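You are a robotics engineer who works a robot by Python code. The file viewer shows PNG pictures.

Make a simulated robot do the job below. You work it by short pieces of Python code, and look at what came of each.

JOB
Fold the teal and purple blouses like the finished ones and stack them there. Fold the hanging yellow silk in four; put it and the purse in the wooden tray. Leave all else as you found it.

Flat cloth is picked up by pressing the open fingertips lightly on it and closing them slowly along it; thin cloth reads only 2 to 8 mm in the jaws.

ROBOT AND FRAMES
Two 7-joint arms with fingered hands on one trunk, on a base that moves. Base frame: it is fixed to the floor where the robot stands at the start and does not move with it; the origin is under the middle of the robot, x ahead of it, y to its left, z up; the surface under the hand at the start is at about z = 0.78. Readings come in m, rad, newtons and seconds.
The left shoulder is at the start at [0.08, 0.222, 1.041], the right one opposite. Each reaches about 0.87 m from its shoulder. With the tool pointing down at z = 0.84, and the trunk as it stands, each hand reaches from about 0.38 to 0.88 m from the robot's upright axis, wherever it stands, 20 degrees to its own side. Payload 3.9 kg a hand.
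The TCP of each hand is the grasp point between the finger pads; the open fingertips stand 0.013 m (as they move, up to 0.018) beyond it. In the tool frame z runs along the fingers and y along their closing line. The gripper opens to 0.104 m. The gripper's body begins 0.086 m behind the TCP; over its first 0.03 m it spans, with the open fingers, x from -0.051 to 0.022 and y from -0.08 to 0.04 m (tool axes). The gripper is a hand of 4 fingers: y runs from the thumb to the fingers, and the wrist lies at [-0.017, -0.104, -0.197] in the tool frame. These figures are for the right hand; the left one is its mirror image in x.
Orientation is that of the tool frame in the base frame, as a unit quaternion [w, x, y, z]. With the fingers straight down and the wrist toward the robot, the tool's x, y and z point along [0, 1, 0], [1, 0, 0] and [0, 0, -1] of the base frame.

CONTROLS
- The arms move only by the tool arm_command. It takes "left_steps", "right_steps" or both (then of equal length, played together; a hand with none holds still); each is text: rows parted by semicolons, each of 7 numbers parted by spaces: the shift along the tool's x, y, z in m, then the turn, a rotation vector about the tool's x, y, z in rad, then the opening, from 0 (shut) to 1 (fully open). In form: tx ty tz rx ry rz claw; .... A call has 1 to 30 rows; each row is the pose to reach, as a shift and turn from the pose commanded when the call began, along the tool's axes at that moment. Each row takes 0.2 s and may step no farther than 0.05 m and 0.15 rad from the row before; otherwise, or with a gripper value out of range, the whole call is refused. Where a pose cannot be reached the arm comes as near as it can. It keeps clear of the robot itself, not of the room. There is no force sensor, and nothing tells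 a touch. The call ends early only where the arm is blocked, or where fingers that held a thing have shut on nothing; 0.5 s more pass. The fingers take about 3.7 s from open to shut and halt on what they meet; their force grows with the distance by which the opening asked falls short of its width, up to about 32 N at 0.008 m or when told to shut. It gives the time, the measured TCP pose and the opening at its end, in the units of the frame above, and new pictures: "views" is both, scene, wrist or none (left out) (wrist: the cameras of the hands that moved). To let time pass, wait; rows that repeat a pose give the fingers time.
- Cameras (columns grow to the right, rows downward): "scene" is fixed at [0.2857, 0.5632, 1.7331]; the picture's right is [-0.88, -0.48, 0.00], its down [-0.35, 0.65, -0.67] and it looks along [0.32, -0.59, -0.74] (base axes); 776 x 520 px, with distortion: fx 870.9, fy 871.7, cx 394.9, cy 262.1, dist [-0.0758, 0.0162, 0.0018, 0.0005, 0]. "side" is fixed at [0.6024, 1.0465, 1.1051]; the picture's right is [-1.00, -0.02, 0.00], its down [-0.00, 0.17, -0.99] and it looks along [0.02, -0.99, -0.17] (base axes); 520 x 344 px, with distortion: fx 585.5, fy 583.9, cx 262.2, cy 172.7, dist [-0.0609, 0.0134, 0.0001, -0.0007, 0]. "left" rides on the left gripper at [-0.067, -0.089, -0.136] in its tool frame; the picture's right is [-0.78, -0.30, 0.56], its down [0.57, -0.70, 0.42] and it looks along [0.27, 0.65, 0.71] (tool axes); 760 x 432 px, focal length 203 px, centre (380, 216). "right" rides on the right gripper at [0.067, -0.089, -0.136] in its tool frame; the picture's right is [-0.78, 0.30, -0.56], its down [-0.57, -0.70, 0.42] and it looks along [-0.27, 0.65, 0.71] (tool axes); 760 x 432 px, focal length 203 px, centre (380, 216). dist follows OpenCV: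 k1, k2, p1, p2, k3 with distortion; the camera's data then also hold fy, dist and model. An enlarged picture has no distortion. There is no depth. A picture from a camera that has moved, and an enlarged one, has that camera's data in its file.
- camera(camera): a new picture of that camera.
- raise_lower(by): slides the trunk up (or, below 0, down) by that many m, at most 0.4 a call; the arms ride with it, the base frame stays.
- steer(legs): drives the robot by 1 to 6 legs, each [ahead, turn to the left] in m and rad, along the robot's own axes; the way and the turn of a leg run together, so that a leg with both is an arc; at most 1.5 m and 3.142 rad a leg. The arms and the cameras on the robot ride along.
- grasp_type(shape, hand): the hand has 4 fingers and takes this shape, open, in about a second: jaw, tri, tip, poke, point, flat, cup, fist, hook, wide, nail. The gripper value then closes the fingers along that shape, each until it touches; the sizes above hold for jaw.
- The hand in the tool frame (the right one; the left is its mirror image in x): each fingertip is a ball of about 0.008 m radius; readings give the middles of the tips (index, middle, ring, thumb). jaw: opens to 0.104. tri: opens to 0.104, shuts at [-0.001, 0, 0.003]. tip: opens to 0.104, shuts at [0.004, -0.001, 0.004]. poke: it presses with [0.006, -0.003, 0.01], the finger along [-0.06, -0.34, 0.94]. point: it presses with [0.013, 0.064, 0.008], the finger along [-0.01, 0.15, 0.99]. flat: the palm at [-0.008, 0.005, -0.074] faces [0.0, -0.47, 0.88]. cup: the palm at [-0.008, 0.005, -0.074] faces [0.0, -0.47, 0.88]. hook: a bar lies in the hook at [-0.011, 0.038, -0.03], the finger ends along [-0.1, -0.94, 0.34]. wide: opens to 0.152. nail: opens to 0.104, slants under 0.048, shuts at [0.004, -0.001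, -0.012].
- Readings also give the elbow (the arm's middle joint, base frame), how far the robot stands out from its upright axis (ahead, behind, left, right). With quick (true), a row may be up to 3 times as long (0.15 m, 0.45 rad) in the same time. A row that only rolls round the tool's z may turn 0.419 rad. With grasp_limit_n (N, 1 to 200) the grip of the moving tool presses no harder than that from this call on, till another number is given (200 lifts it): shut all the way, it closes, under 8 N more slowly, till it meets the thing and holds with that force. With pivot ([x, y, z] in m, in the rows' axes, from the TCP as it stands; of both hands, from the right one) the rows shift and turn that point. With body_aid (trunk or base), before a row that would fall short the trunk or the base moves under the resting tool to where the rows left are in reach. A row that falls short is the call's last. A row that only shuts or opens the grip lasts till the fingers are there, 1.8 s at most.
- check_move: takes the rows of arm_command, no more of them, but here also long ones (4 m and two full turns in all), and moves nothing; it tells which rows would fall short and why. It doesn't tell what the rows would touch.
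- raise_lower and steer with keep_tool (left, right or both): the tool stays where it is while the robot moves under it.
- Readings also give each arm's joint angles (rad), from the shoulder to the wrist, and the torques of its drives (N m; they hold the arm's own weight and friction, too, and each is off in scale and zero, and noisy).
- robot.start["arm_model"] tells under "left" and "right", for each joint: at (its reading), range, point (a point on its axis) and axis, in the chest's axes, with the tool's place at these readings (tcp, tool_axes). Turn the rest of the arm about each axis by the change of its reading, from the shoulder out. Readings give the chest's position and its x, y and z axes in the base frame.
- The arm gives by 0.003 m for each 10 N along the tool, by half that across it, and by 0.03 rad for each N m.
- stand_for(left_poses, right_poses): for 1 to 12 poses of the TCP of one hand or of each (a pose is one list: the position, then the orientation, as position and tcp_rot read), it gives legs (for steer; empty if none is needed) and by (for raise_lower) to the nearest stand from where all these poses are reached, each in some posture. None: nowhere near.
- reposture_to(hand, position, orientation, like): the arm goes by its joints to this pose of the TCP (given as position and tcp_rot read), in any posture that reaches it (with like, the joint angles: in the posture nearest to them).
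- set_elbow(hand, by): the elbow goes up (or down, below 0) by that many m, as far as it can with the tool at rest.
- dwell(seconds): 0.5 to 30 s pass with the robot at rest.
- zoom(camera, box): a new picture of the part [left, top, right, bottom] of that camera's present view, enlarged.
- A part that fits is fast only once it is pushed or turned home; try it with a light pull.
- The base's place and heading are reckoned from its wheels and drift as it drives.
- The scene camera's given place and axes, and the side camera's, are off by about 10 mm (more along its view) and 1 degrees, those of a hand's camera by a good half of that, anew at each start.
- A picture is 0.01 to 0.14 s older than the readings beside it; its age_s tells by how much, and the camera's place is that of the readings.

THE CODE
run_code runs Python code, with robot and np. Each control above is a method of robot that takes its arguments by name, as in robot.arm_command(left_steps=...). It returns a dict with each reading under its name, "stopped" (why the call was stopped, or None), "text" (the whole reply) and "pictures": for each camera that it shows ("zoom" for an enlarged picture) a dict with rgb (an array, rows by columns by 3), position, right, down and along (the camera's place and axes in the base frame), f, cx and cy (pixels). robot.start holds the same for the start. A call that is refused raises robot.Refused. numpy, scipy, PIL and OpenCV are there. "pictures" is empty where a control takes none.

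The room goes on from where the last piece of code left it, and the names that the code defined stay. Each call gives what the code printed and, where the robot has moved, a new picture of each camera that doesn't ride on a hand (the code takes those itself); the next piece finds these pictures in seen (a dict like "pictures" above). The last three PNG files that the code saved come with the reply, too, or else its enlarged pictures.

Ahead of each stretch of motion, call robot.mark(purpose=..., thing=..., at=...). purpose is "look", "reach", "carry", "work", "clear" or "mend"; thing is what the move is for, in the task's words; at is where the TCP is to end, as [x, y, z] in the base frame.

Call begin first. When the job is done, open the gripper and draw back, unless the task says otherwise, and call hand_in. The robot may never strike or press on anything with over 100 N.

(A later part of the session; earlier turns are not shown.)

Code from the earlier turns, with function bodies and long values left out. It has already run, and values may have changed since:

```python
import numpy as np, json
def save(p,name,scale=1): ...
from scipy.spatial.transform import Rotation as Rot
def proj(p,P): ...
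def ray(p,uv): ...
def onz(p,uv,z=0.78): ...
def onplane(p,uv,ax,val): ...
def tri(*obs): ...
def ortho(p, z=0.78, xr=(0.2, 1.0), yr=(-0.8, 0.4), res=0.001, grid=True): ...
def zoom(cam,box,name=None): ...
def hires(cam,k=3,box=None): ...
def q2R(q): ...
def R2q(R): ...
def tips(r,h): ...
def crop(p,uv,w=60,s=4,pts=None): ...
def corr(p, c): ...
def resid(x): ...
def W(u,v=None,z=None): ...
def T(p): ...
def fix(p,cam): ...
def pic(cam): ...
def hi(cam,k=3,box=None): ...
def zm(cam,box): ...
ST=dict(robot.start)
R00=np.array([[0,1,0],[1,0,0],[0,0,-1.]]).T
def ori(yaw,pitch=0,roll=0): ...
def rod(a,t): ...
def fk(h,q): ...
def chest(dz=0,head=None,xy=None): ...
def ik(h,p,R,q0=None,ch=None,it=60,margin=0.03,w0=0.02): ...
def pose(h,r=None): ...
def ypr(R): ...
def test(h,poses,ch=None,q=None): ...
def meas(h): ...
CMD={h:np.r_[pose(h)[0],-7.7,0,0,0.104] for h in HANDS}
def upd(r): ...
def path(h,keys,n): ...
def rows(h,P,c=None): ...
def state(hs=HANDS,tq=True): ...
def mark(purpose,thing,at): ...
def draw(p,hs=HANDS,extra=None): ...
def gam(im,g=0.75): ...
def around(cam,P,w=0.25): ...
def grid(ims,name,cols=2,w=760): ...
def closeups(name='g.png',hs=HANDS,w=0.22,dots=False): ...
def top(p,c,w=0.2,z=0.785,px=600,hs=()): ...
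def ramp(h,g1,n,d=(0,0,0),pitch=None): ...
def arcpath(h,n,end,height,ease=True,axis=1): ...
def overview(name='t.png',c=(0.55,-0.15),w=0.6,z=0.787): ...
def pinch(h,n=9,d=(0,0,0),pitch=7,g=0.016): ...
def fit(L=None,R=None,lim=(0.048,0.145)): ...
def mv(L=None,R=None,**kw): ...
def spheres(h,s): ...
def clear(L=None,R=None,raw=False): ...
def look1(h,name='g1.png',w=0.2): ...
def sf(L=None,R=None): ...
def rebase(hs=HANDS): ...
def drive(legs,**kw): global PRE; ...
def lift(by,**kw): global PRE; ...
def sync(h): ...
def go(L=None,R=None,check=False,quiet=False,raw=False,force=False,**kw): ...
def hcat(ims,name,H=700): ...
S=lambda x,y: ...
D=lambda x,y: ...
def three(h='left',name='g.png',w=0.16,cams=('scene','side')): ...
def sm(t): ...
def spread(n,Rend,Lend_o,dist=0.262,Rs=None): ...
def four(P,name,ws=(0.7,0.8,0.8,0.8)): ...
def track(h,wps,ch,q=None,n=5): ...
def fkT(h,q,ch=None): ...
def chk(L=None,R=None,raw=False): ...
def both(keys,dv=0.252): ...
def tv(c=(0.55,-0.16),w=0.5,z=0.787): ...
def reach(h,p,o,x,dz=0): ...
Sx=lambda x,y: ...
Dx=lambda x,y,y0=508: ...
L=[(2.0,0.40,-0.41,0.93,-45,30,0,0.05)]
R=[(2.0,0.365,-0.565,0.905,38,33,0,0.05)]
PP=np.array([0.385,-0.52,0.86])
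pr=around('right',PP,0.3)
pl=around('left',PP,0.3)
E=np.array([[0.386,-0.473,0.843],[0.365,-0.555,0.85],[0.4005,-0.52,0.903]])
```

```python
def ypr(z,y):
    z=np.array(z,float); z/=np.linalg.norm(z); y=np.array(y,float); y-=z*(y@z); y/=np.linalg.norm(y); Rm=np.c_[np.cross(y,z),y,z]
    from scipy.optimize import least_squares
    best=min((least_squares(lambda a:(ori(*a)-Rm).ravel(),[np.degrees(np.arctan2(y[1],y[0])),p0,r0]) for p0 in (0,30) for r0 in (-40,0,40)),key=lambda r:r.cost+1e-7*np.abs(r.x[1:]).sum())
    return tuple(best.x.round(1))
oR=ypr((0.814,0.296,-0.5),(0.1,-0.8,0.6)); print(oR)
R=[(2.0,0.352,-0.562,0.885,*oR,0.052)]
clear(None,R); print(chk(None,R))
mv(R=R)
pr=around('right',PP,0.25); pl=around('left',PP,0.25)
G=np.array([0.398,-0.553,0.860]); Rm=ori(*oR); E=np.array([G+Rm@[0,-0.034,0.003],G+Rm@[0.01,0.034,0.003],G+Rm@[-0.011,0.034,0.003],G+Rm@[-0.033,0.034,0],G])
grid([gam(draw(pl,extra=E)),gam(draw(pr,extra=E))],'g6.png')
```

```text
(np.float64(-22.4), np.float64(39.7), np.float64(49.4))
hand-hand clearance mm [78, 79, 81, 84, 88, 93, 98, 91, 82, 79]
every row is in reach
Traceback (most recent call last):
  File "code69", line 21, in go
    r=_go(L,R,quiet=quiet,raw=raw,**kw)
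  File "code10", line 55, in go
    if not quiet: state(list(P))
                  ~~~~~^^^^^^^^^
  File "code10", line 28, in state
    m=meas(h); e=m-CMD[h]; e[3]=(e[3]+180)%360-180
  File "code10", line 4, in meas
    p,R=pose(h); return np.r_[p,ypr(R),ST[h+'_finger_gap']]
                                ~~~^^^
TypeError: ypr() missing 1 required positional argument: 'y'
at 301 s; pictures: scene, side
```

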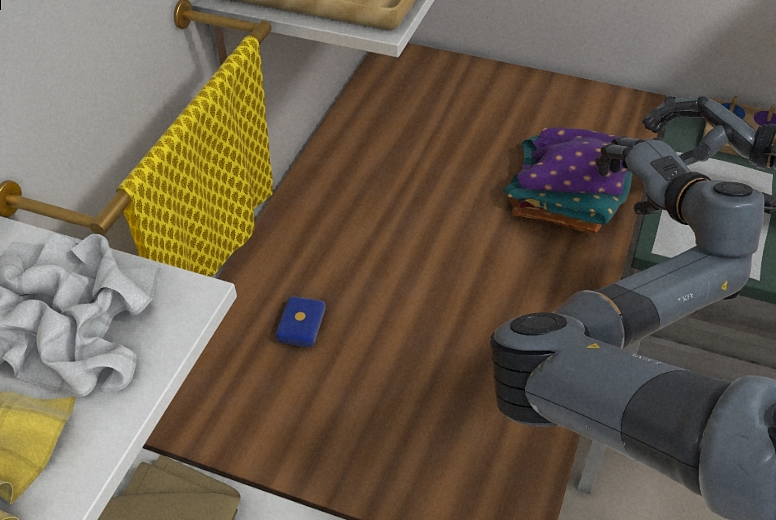

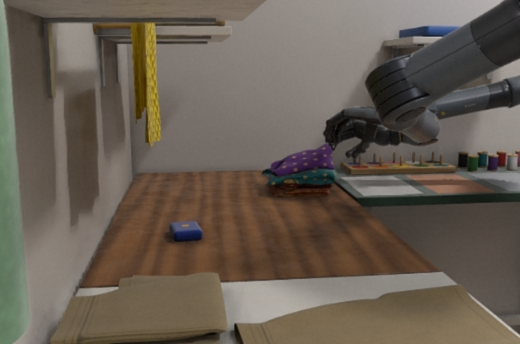

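```python
def ypr(Rm):
    a=Rot.from_matrix(R00.T@Rm).as_euler('ZYX',degrees=True); return np.array([-a[0],-a[2],a[1]])
def zy(z,y):
    z=np.array(z,float); z/=np.linalg.norm(z); y=np.array(y,float); y-=z*(y@z); y/=np.linalg.norm(y); return tuple(float(x) for x in ypr(np.c_[np.cross(y,z),y,z]).round(1))
print(ypr(ori(10,20,30)),zy((0.814,0.296,-0.5),(0.1,-0.8,0.6)),CMD['right']); state()
pr=around('right',PP,0.25); pl=around('left',PP,0.25)
G=np.array([0.398,-0.553,0.860]); Rm=ori(*oR); E=np.array([G+Rm@[0,-0.034,0.003],G+Rm@[0.01,0.034,0.003],G+Rm@[-0.011,0.034,0.003],G+Rm@[-0.033,0.034,0],G])
print(E.round(3))
grid([gam(draw(pl,extra=E)),gam(draw(pr,extra=E))],'g6.png')
```

```text
[10. 20. 30.] (-22.4, 39.7, 49.4) [  0.352  -0.562   0.885 -22.4    39.7    49.4     0.052]
l pos [ 0.3718 -0.429   0.9145] ypr [-45.65361974  30.82116114  -0.07349275] gap 0.0488 err [-3.2  1.   4.5] [-0.7  0.8 -0.1] tipz [0.9287 0.9277 0.9306 0.8953]
   q [ 1.09  0.27 -1.54  1.66 -0.16 -1.31  1.71] tq [16.38, -0.46, 4.65, 2.24, -1.68, -0.07, -0.07] elb [0.41 0.03 1.06]
r pos [ 0.3528 -0.5576  0.8855] ypr [-22.77525261  39.3926461   49.71774659] gap 0.0511 err [0.8 4.4 0.5] [-0.4 -0.3  0.3] tipz [0.9051 0.8896 0.8746 0.8697]
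   q [-0.13  1.16 -0.26  1.91  2.16  0.1  -0.22] tq [7.76, 11.12, 6.32, 3.08, -0.67, 0.54, -0.03] elb [-0.18 -0.46  1.07]
[[ 0.383 -0.527  0.844]
 [ 0.421 -0.571  0.88 ]
 [ 0.416 -0.584  0.864]
 [ 0.408 -0.598  0.849]
 [ 0.398 -0.553  0.86 ]]
at 301 s; pictures: g6.png
```

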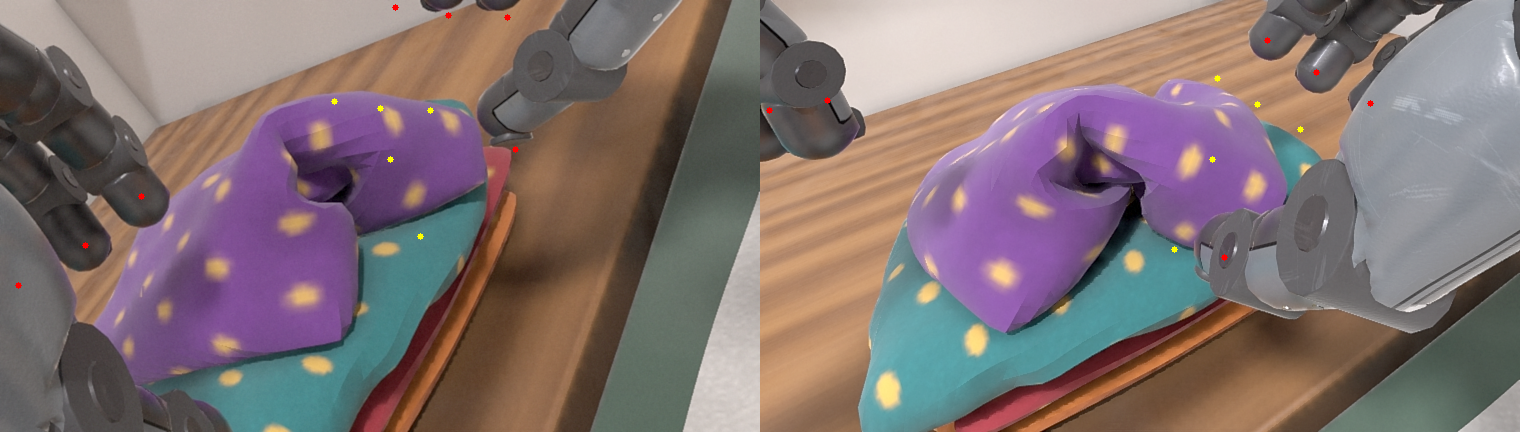

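```python
go(R=[(0.6,0.372,-0.551,0.872),(1.2,0.397,-0.556,0.862)],quiet=True)
go(R=pinch('right',8,(0,-0.003,-0.004),oR[1]),raw=True)
print(ST['right_fingertips'])
pr=around('right',PP,0.25); pl=around('left',PP,0.25)
grid([gam(pl['rgb']),gam(pr['rgb']),gam(around('scene',PP,0.25)['rgb']),gam(around('side',PP,0.25)['rgb'])],'g7.png')
```

```text
r pos [ 0.3979 -0.5544  0.8581] ypr [-22.58829268  39.33312486  49.67945333] gap 0.0089 err [0.9 4.6 0.1] [-0.2 -0.4  0.3] tipz [0.8678 0.853  0.8384 0.8561]
   q [ 0.06  1.06 -0.42  1.77  2.16  0.12 -0.26] tq [9.67, 11.67, 6.02, 3.43, -0.55, 0.54, -0.01] elb [-0.13 -0.46  1.04]
[[0.0083, 0.0129, 0.0038], [-0.0109, 0.0136, 0.0047], [-0.0299, 0.0091, 0.0012], [0.0, -0.0042, 0.0005]]
at 307 s; pictures: scene, side, g7.png
```

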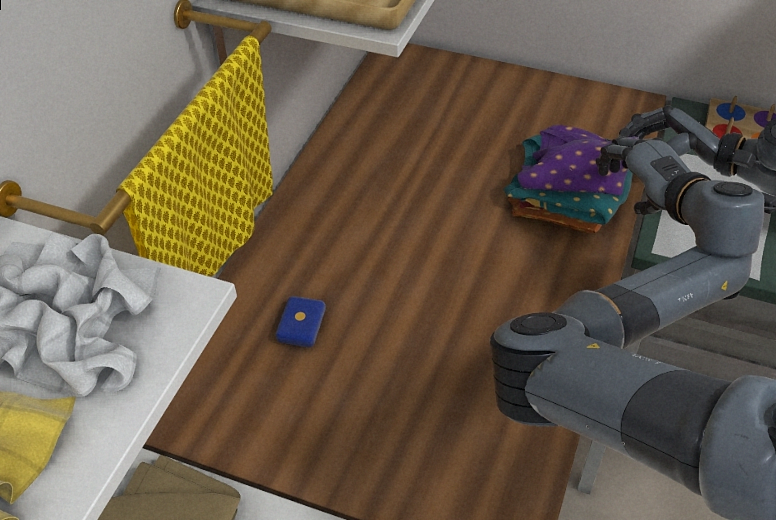

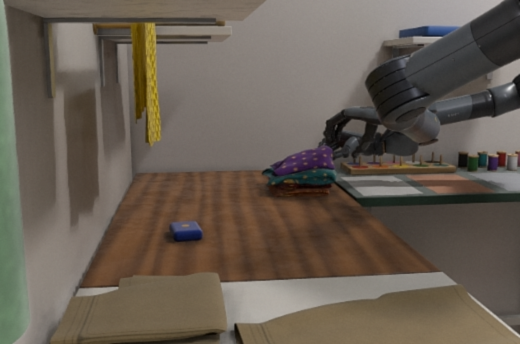

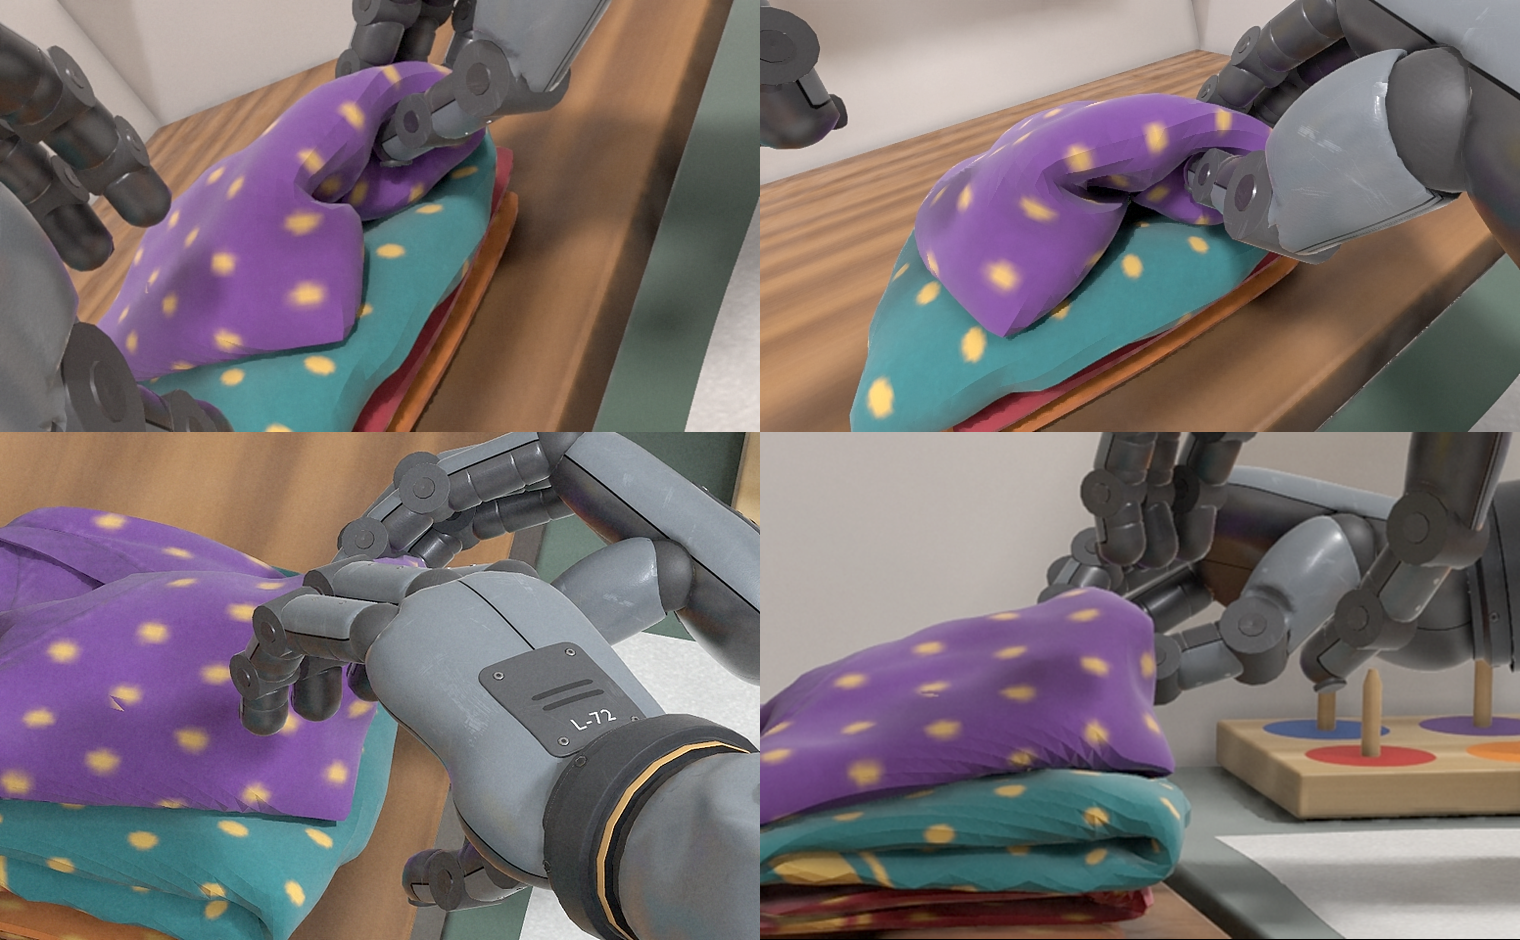

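```python
oL=(-8,36,-28); GL=np.array([0.402,-0.484,0.869]); Rm=ori(*oL)
E=np.array([GL+Rm@[0,-0.034,0.003],GL+Rm@[-0.01,0.034,0.003],GL+Rm@[0.011,0.034,0.003],GL+Rm@[0.033,0.034,0],GL]); print(E.round(3),Rm.round(2))
off=meas('left')[:3]-CMD['left'][:3]; print(off)
L=[(1.4,*(GL-off-[0.04,-0.005,-0.02]),*oL,0.052),(2.4,*(GL-off))]
clear(L); print(chk(L))
grid([gam(draw(pl,extra=E)),gam(draw(pr,extra=E+[0.003,0.003,-0.008]))],'g8.png')
```

```text
[[ 0.375 -0.491  0.849]
 [ 0.431 -0.489  0.889]
 [ 0.433 -0.47   0.879]
 [ 0.435 -0.45   0.871]
 [ 0.402 -0.484  0.869]] [[ 0.12  0.84  0.53]
 [ 0.87  0.16 -0.46]
 [-0.47  0.52 -0.71]]
[-0.00322527  0.00101929  0.0044    ]
hand-hand clearance mm [80, 67, 50, 32, 19, 12, 9, 3, -8, -21, -31, -34]
left hand would fall short: row 8, 9, 10, 11, 12 (row 8: the arm would meet the robot's body; short by 0.008 m and 0.017 rad; the last pose is in reach with the trunk moved by -0.05 m; with body_aid the robot looks for a place from which the rows are in reach)
at 307 s; pictures: scene, side, g8.png
```

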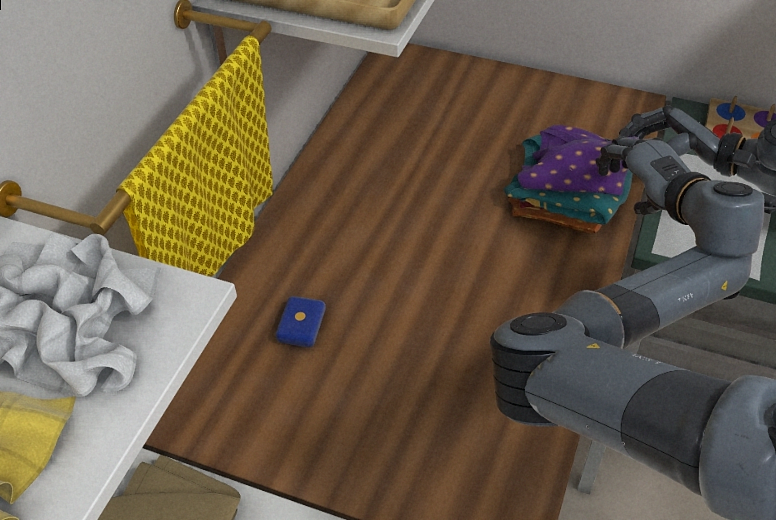

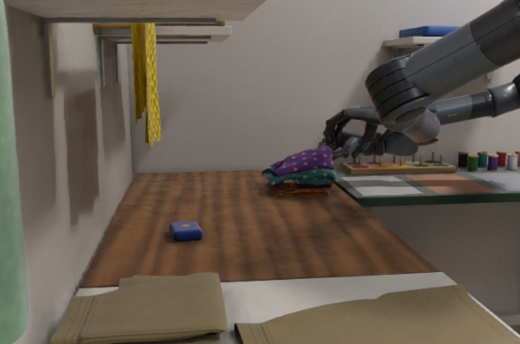

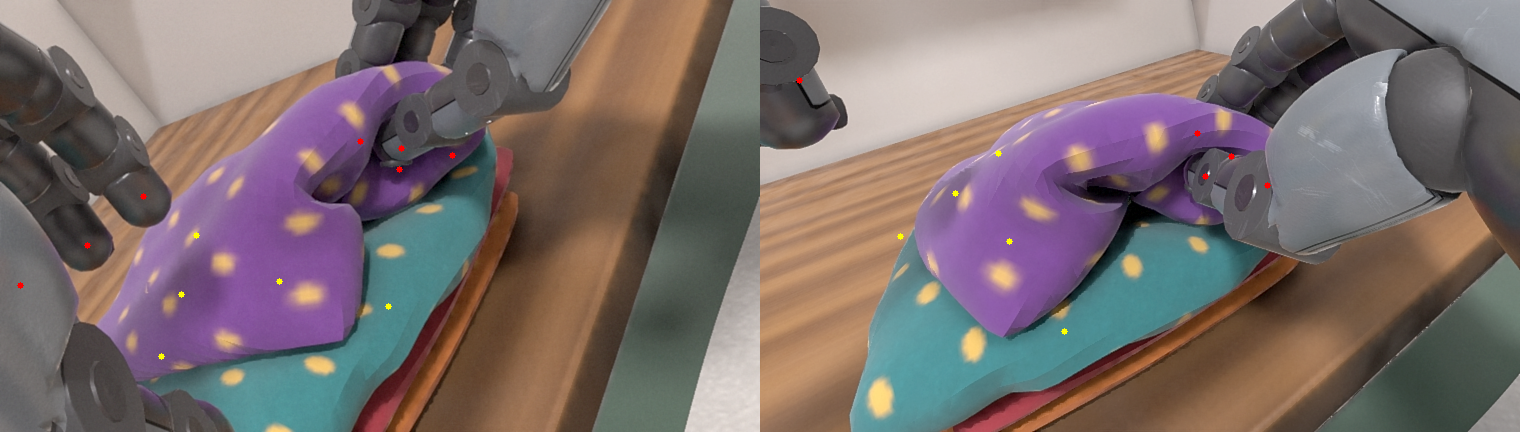

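```python
mv(R=[(2.0,0.402,-0.588,0.863,25,33,8,0)])
print(ST['right_fingertips'])
pr=around('right',PP,0.25); pl=around('left',PP,0.25)
grid([gam(pl['rgb']),gam(pr['rgb']),gam(around('scene',PP+[0.05,0,0],0.3)['rgb']),gam(around('side',PP+[0.05,0,0],0.25)['rgb'])],'g9.png')
```

```text
r pos [ 0.4033 -0.5835  0.8634] ypr [25.06680579 32.76680579  8.26855975] gap 0.0055 err [1.3 4.5 0.4] [ 0.1 -0.2  0.3] tipz [0.8677 0.8652 0.8615 0.8598]
   q [ 0.44  0.84 -0.16  1.19  2.   -1.1  -1.17] tq [14.43, 13.84, 4.76, 4.19, 0.79, 0.4, 0.11] elb [-0.03 -0.47  1.03]
[[0.0079, 0.0122, 0.0041], [-0.0109, 0.0136, 0.0047], [-0.0301, 0.0062, 0.0011], [0.0, -0.0056, 0.0007]]
at 310 s; pictures: scene, side, g9.png
```

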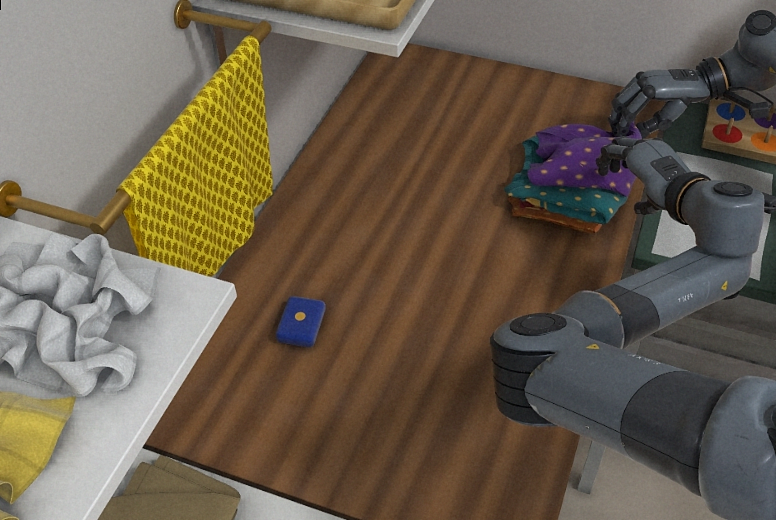

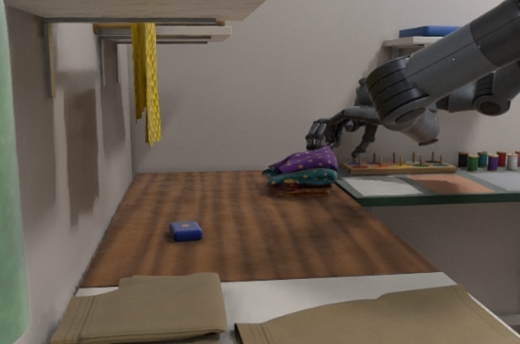

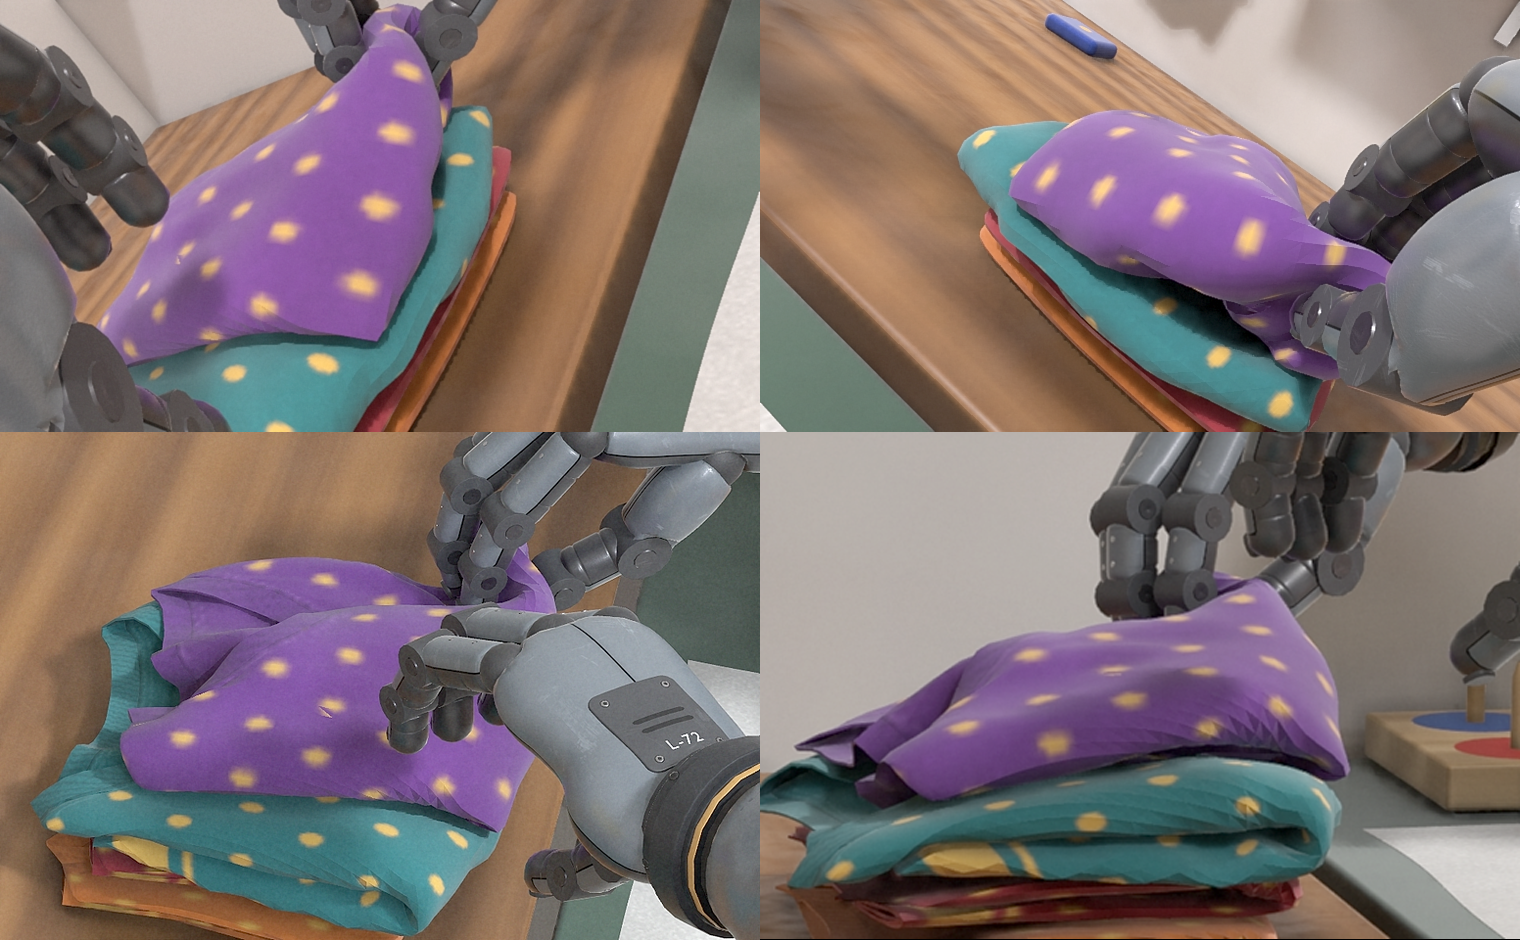

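```python
print('L corner (left frame)',[onz(pl,(378,341),z).round(3).tolist() for z in (0.845,0.852)],tri((pl,(378,341)),(pr,(250,197))))
print('edge',[onz(pl,(412,275),z).round(3).tolist() for z in (0.85,0.86)],[onz(pl,(300,333),z).round(3).tolist() for z in (0.85,0.86)])
oL=(-28,33,-10); GL=np.array([0.393,-0.488,0.863]); Rm=ori(*oL)
E=np.array([GL+Rm@[0,-0.034,0.003],GL+Rm@[-0.01,0.034,0.003],GL+Rm@[0.011,0.034,0.003],GL+Rm@[0.033,0.034,0],GL]); print(E.round(3))
L=[(1.2,*(GL-off-[0.03,-0.016,-0.02]),*oL,0.052),(1.8,*(GL-off-[0.015,-0.008,0])),(2.4,*(GL-off))]
clear(L); print(chk(L))
grid([gam(draw(pl,extra=E)),gam(draw(pr,extra=E+[0.003,0.003,-0.008]))],'g1.png')
```

```text
L corner (left frame) [[0.376, -0.481, 0.845], [0.368, -0.475, 0.852]] (array([ 0.3748, -0.4806,  0.8439]), array([0.0018, 0.0018]))
edge [[0.371, -0.503, 0.85], [0.36, -0.493, 0.86]] [[0.404, -0.479, 0.85], [0.391, -0.471, 0.86]]
[[ 0.368 -0.479  0.842]
 [ 0.416 -0.508  0.88 ]
 [ 0.426 -0.49   0.877]
 [ 0.435 -0.47   0.876]
 [ 0.393 -0.488  0.863]]
hand-hand clearance mm [101, 95, 88, 80, 74, 70, 65, 60, 56, 53, 51, 50]
every row is in reach
at 310 s; pictures: scene, side, g1.png
```

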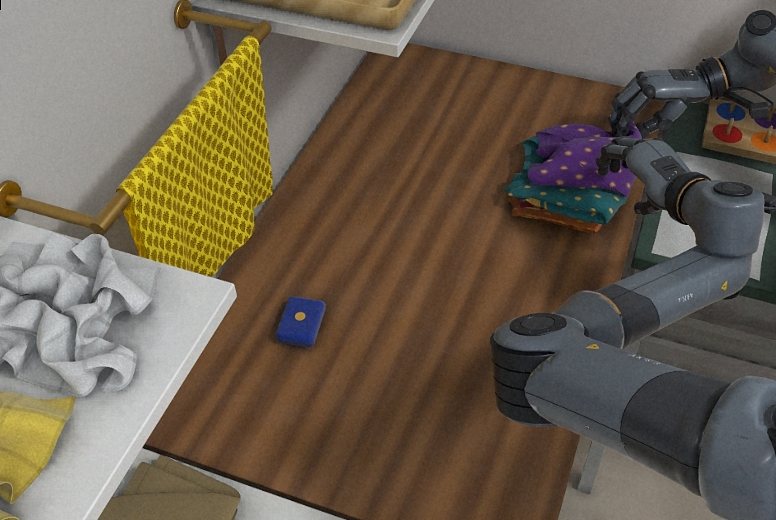

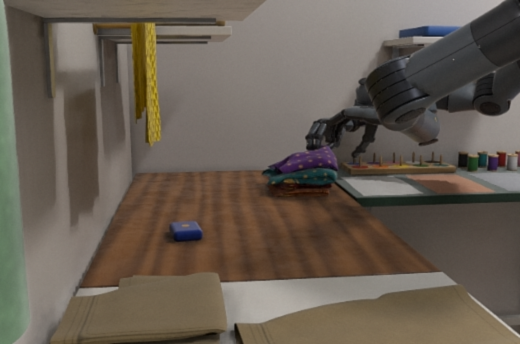

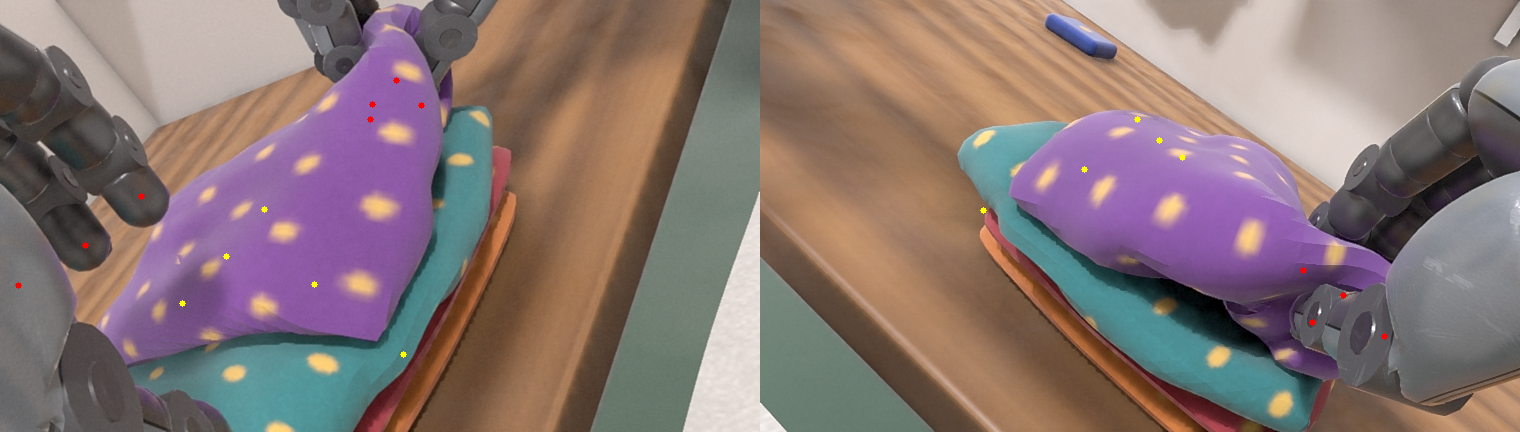

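```python
GL=np.array([0.394,-0.499,0.865])
L=[(1.2,*(GL-off-[0.03,-0.016,-0.022]),*oL,0.052),(1.8,*(GL-off-[0.012,-0.006,0])),(2.2,*(GL-off))]
mv(L)
go(pinch('left',8,(0.0,0.0,-0.001),33),raw=True)
print(ST['left_fingertips'])
pr=around('right',PP,0.25); pl=around('left',PP,0.25)
grid([gam(pl['rgb']),gam(pr['rgb']),gam(around('scene',PP+[0.05,0,0],0.3)['rgb']),gam(around('side',PP+[0.05,0,0],0.25)['rgb'])],'g2.png')
```

```text
l pos [ 0.3933 -0.4998  0.8655] ypr [-29.17536705  33.8919431  -10.22672065] gap 0.0505 err [-3.9  0.2  4.9] [-1.2  0.9 -0.2] tipz [0.8829 0.8789 0.8785 0.8448]
   q [ 1.19 -0.09 -1.7   1.06 -0.04 -1.31  2.16] tq [16.75, -0.51, 3.39, 0.79, -1.56, -0.44, -0.06] elb [ 0.34 -0.06  1.07]
l pos [ 0.3934 -0.5     0.8653] ypr [-29.11537943  33.9142907  -10.25354949] gap 0.0106 err [-3.9  0.   5.7] [-1.1  0.9 -0.3] tipz [0.871  0.8694 0.8649 0.863 ]
   q [ 1.22 -0.09 -1.73  1.06 -0.01 -1.31  2.18] tq [16.94, -1.06, 3.47, 0.07, -1.25, -0.61, -0.16] elb [ 0.34 -0.06  1.07]
[[-0.0077, 0.0138, 0.004], [0.0106, 0.0149, 0.0027], [0.0304, 0.011, 0.0012], [-0.001, -0.0042, 0.0002]]
at 317 s; pictures: scene, side, g2.png
```

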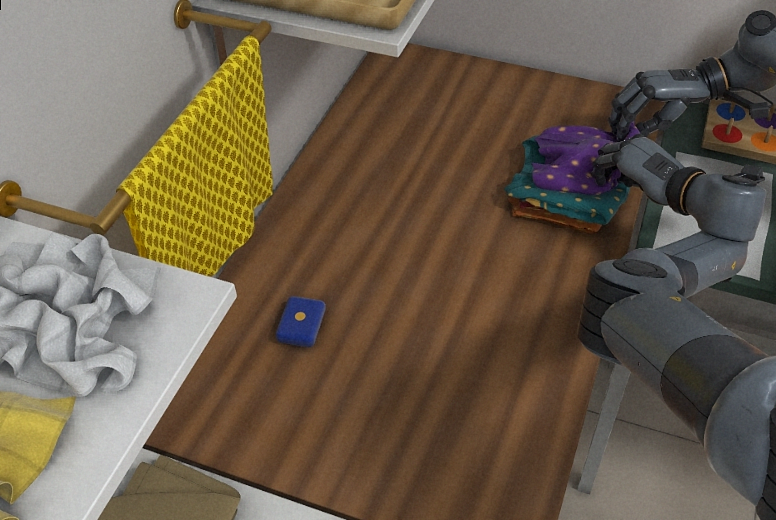

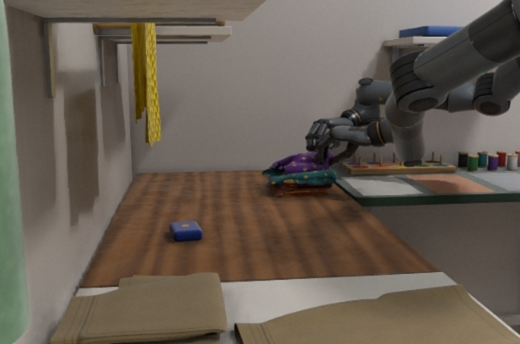

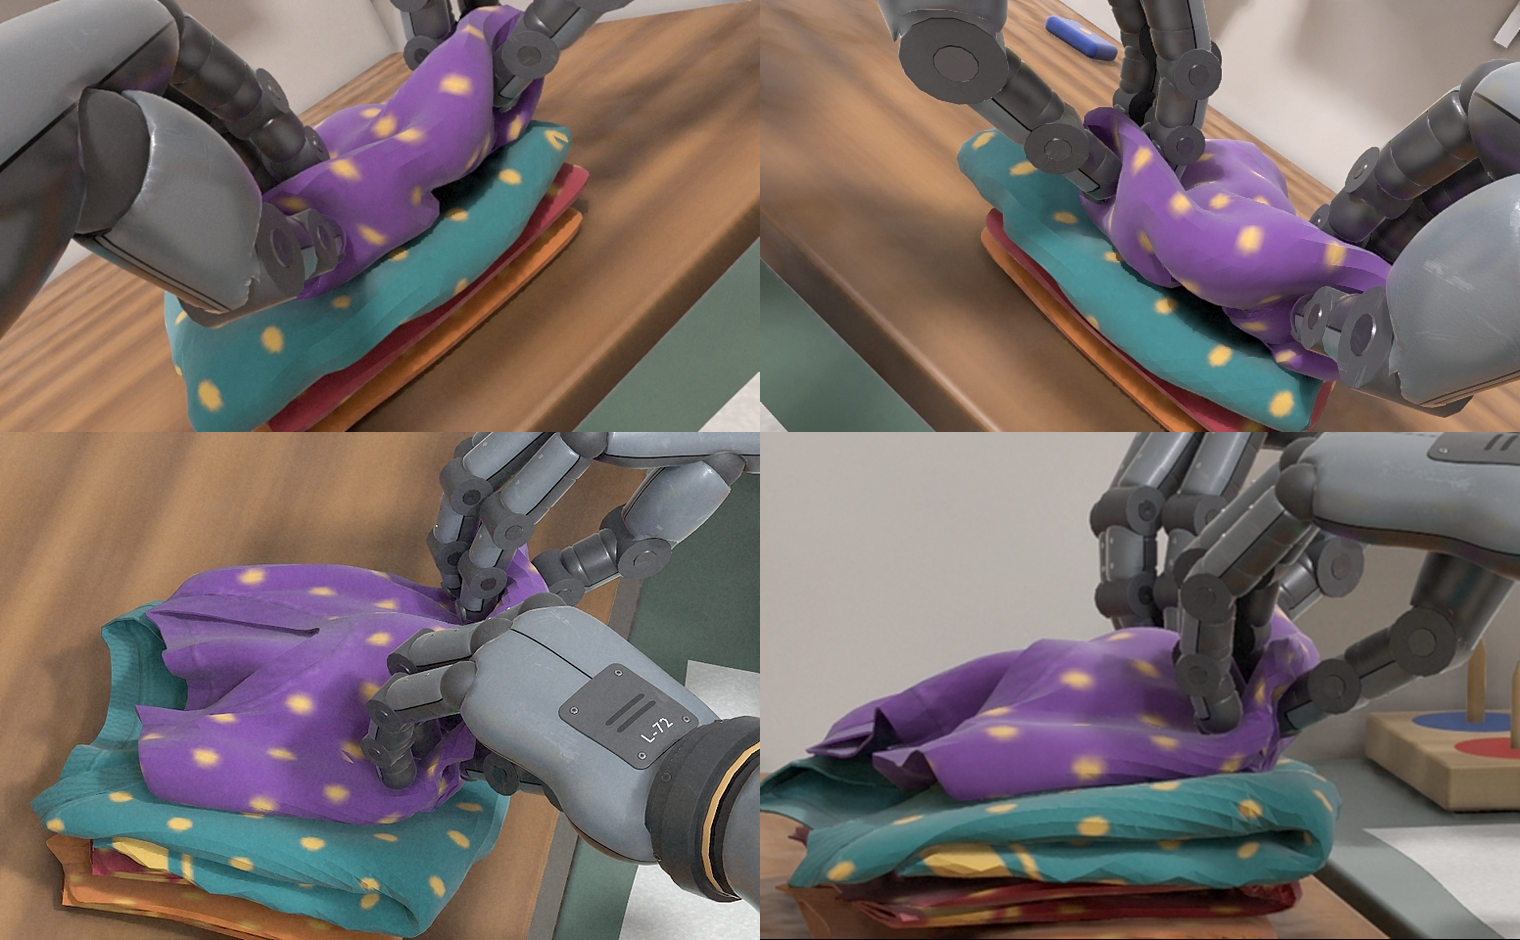

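```python
L=[(1.0,0.412,-0.478,0.895,-25,30,-9,0),(2.0,0.455,-0.468,0.948,-21,22,-8,0),(3.0,0.505,-0.466,0.99,-19,14,-8,0)]
R=[(1.0,0.415,-0.582,0.897,22,30,8,0),(2.0,0.456,-0.577,0.948,19,22,8,0),(3.0,0.505,-0.576,0.988,17,14,8,0)]
clear(L,R); mv(L,R)
print(ST['left_fingertips'],ST['right_fingertips'])
PH=np.array([0.505,-0.52,0.93])
grid([gam(around(c,PH,w)['rgb']) for c,w in (('left',0.35),('right',0.35),('scene',0.35),('side',0.35))],'g3.png')
```

```text
hand-hand clearance mm [46, 50, 54, 58, 61, 63, 64, 63, 59, 56, 53, 49, 46, 44, 43]
l pos [ 0.4999 -0.4674  0.9969] ypr [-20.12762925  14.77207986  -8.50319577] gap 0.0049 err [-5.1 -1.4  6.9] [-1.1  0.8 -0.5] tipz [0.9979 0.9938 0.9937 0.9953]
   q [ 1.38  0.19 -1.32  1.28  0.46 -1.37  1.72] tq [19.37, 4.83, 4.13, -0.46, -1.44, -0.93, -0.26] elb [ 0.4  -0.03  1.14]
r pos [ 0.5073 -0.5707  0.9877] ypr [17.07796747 14.08751754  8.35684483] gap 0.0053 err [ 2.3  5.3 -0.3] [0.1 0.1 0.4] tipz [0.9879 0.9856 0.9838 0.9857]
   q [ 0.91  0.88 -0.5   1.19  1.66 -1.1  -0.55] tq [18.51, 13.43, 6.09, 2.48, -1.38, 1.17, -0.12] elb [ 0.06 -0.49  1.11]
[[-0.0081, 0.0137, 0.0038], [0.0109, 0.0139, 0.0052], [0.03, 0.0089, 0.0011], [-0.0002, -0.0053, 0.0003]] [[0.0079, 0.0122, 0.0041], [-0.0108, 0.0127, 0.0037], [-0.0301, 0.0062, 0.0011], [0.0, -0.0056, 0.0007]]
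at 321 s; pictures: scene, side, g3.png
```

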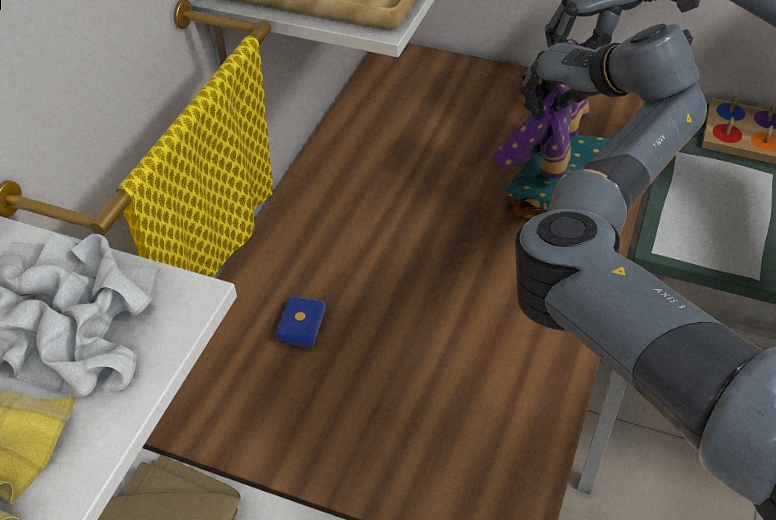

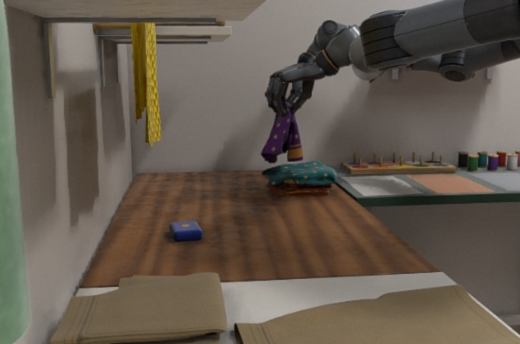

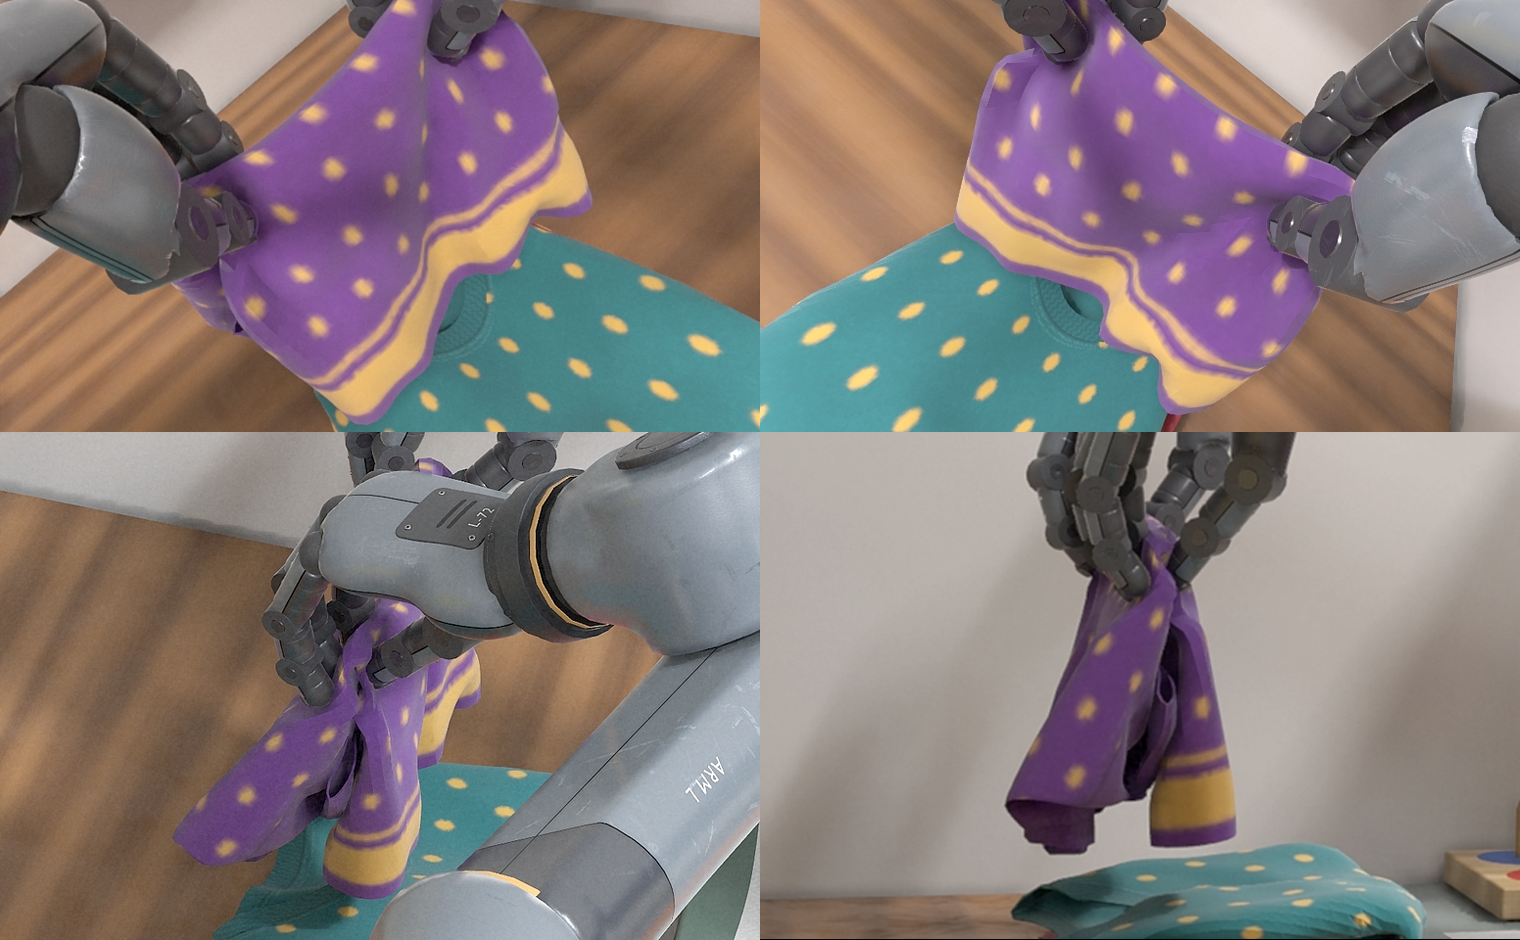

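```python
mark('carry','purple blouse',(0.414,-0.516,0.868))
ks=[(0.7,0.538,0.972,14),(1.2,0.528,0.952,18),(2.0,0.485,0.926,26),(2.7,0.445,0.895,33),(3.4,0.415,0.868,38)]
L=[(t,u+0.002,-0.460,z+0.002,-19,p,-7,0) for t,u,z,p in ks]; R=[(t,u-0.002,-0.576,z,17,p,7,0) for t,u,z,p in ks]
clear(L,R); mv(L,R)
PH=np.array([0.46,-0.52,0.86])
grid([gam(around(c,PH,w)['rgb']) for c,w in (('left',0.35),('right',0.35),('scene',0.3),('side',0.27))],'g4.png')
```

```text
hand-hand clearance mm [43, 44, 45, 45, 46, 47, 49, 50, 50, 51, 52, 52, 53, 53, 53, 53, 53]
l pos [ 0.4129 -0.4622  0.8761] ypr [-20.04909558  38.53288171  -7.24745315] gap 0.0044 err [-4.1 -2.2  6.1] [-1.   0.5 -0.2] tipz [0.8826 0.8793 0.877  0.8733]
   q [ 1.2  -0.08 -1.73  1.11 -0.04 -1.54  2.17] tq [14.06, 2.06, 2.84, -0.25, -0.4, -2.33, -0.34] elb [ 0.34 -0.05  1.07]
r pos [ 0.4153 -0.5678  0.8678] ypr [17.0811837  37.79909659  7.09077585] gap 0.0036 err [ 2.3  8.2 -0.2] [ 0.1 -0.2  0.1] tipz [0.8713 0.871  0.8668 0.8649]
   q [ 0.28  0.82 -0.12  1.4   1.99 -0.86 -1.11] tq [13.1, 16.88, 7.29, 2.73, -0.64, 1.6, -0.23] elb [-0.06 -0.46  1.01]
at 325 s; pictures: scene, side, g4.png
```

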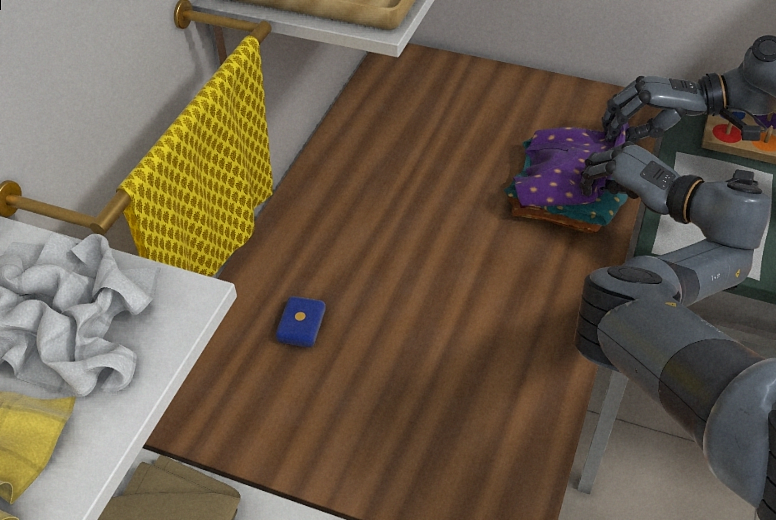

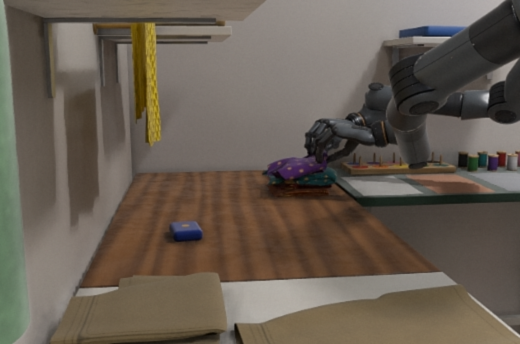

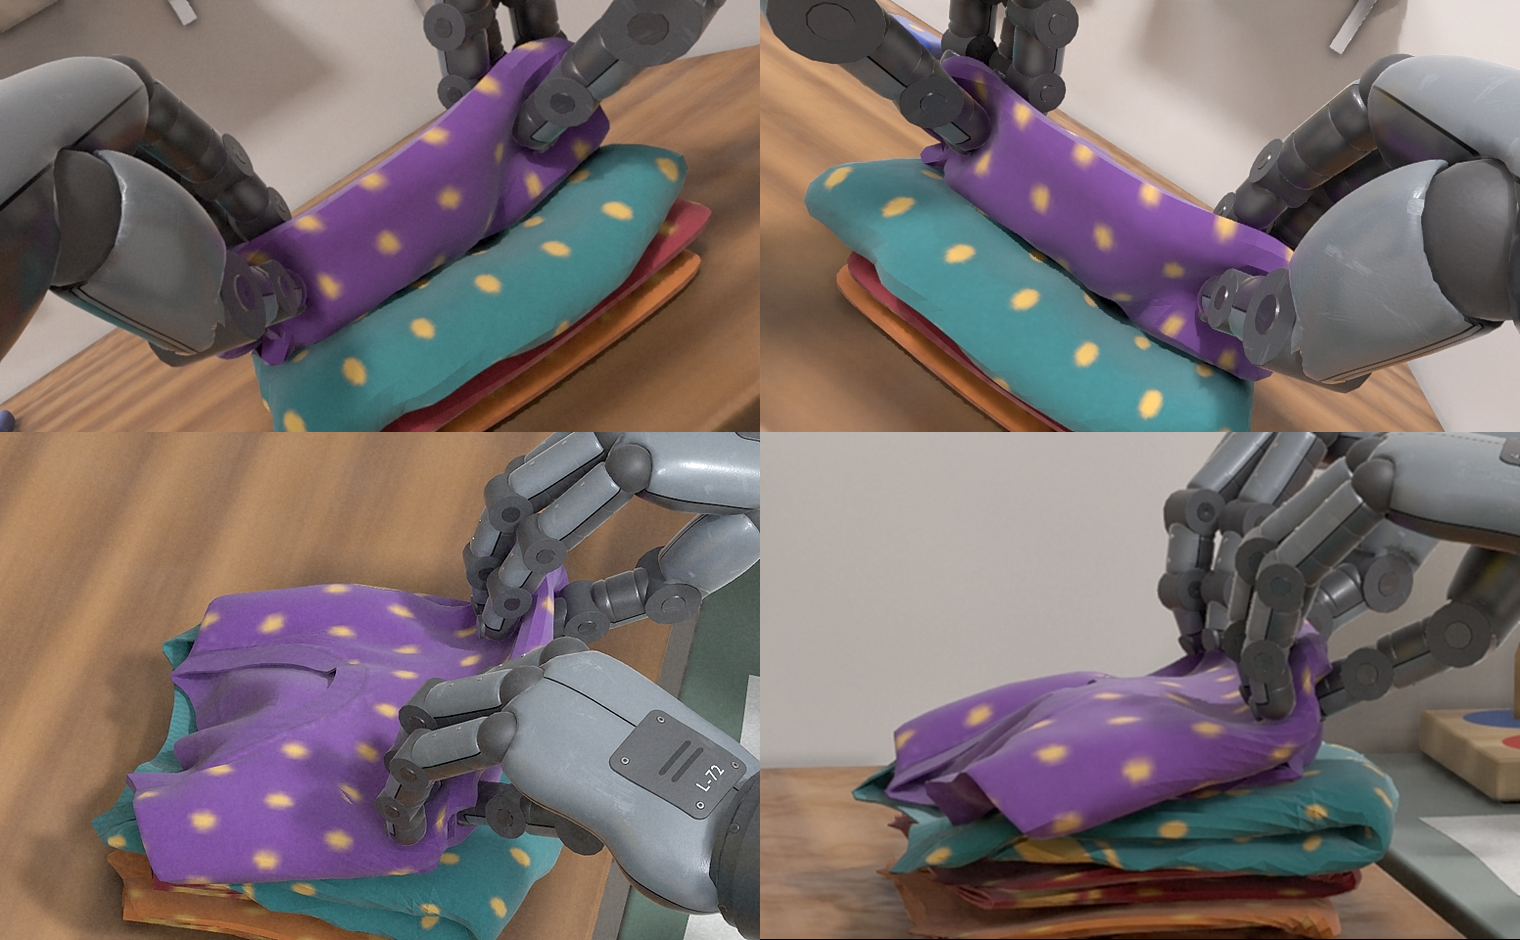

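```python
mark('clear','purple blouse',(0.38,-0.516,0.93))
ks=[(0.6,0.412,0.868,38,0.014),(1.2,0.400,0.868,38,0.034),(1.8,0.378,0.868,36,0.044),(2.2,0.372,0.885,32,0.048),(3.0,0.385,0.935,22,0.05)]
L=[(t,u+0.002,-0.462+(0.04 if t>2.5 else 0),z+0.002,-19,p,-7,g) for t,u,z,p,g in ks]; R=[(t,u-0.002,-0.573,z,17,p,7,g) for t,u,z,p,g in ks]
mv(L,R)
s=around('scene',PH,0.35)
grid([gam(around(c,PH,w)['rgb']) for c,w in (('left',0.35),('right',0.35),('scene',0.3),('side',0.27))],'g5.png')
```

```text
l pos [ 0.3837 -0.4213  0.9416] ypr [-20.09478252  22.76984576  -7.56734046] gap 0.0492 err [-3.3  0.7  4.6] [-1.1  0.8 -0.6] tipz [0.9517 0.9496 0.9499 0.9253]
   q [ 1.3   0.16 -1.54  1.61  0.25 -1.66  2.04] tq [17.33, 0.67, 4.24, 0.6, -1.7, -0.46, -0.08] elb [ 0.4  -0.02  1.11]
r pos [ 0.3844 -0.5688  0.9351] ypr [16.82791634 21.77824678  7.21245814] gap 0.0488 err [1.4 4.2 0.1] [-0.2 -0.2  0.2] tipz [0.9444 0.9421 0.943  0.9201]
   q [ 0.34  1.12 -0.24  1.64  1.85 -0.89 -0.67] tq [13.1, 12.87, 6.46, 2.63, -0.1, 0.69, 0.12] elb [-0.09 -0.5   1.08]
at 328 s; pictures: scene, side, g5.png
```

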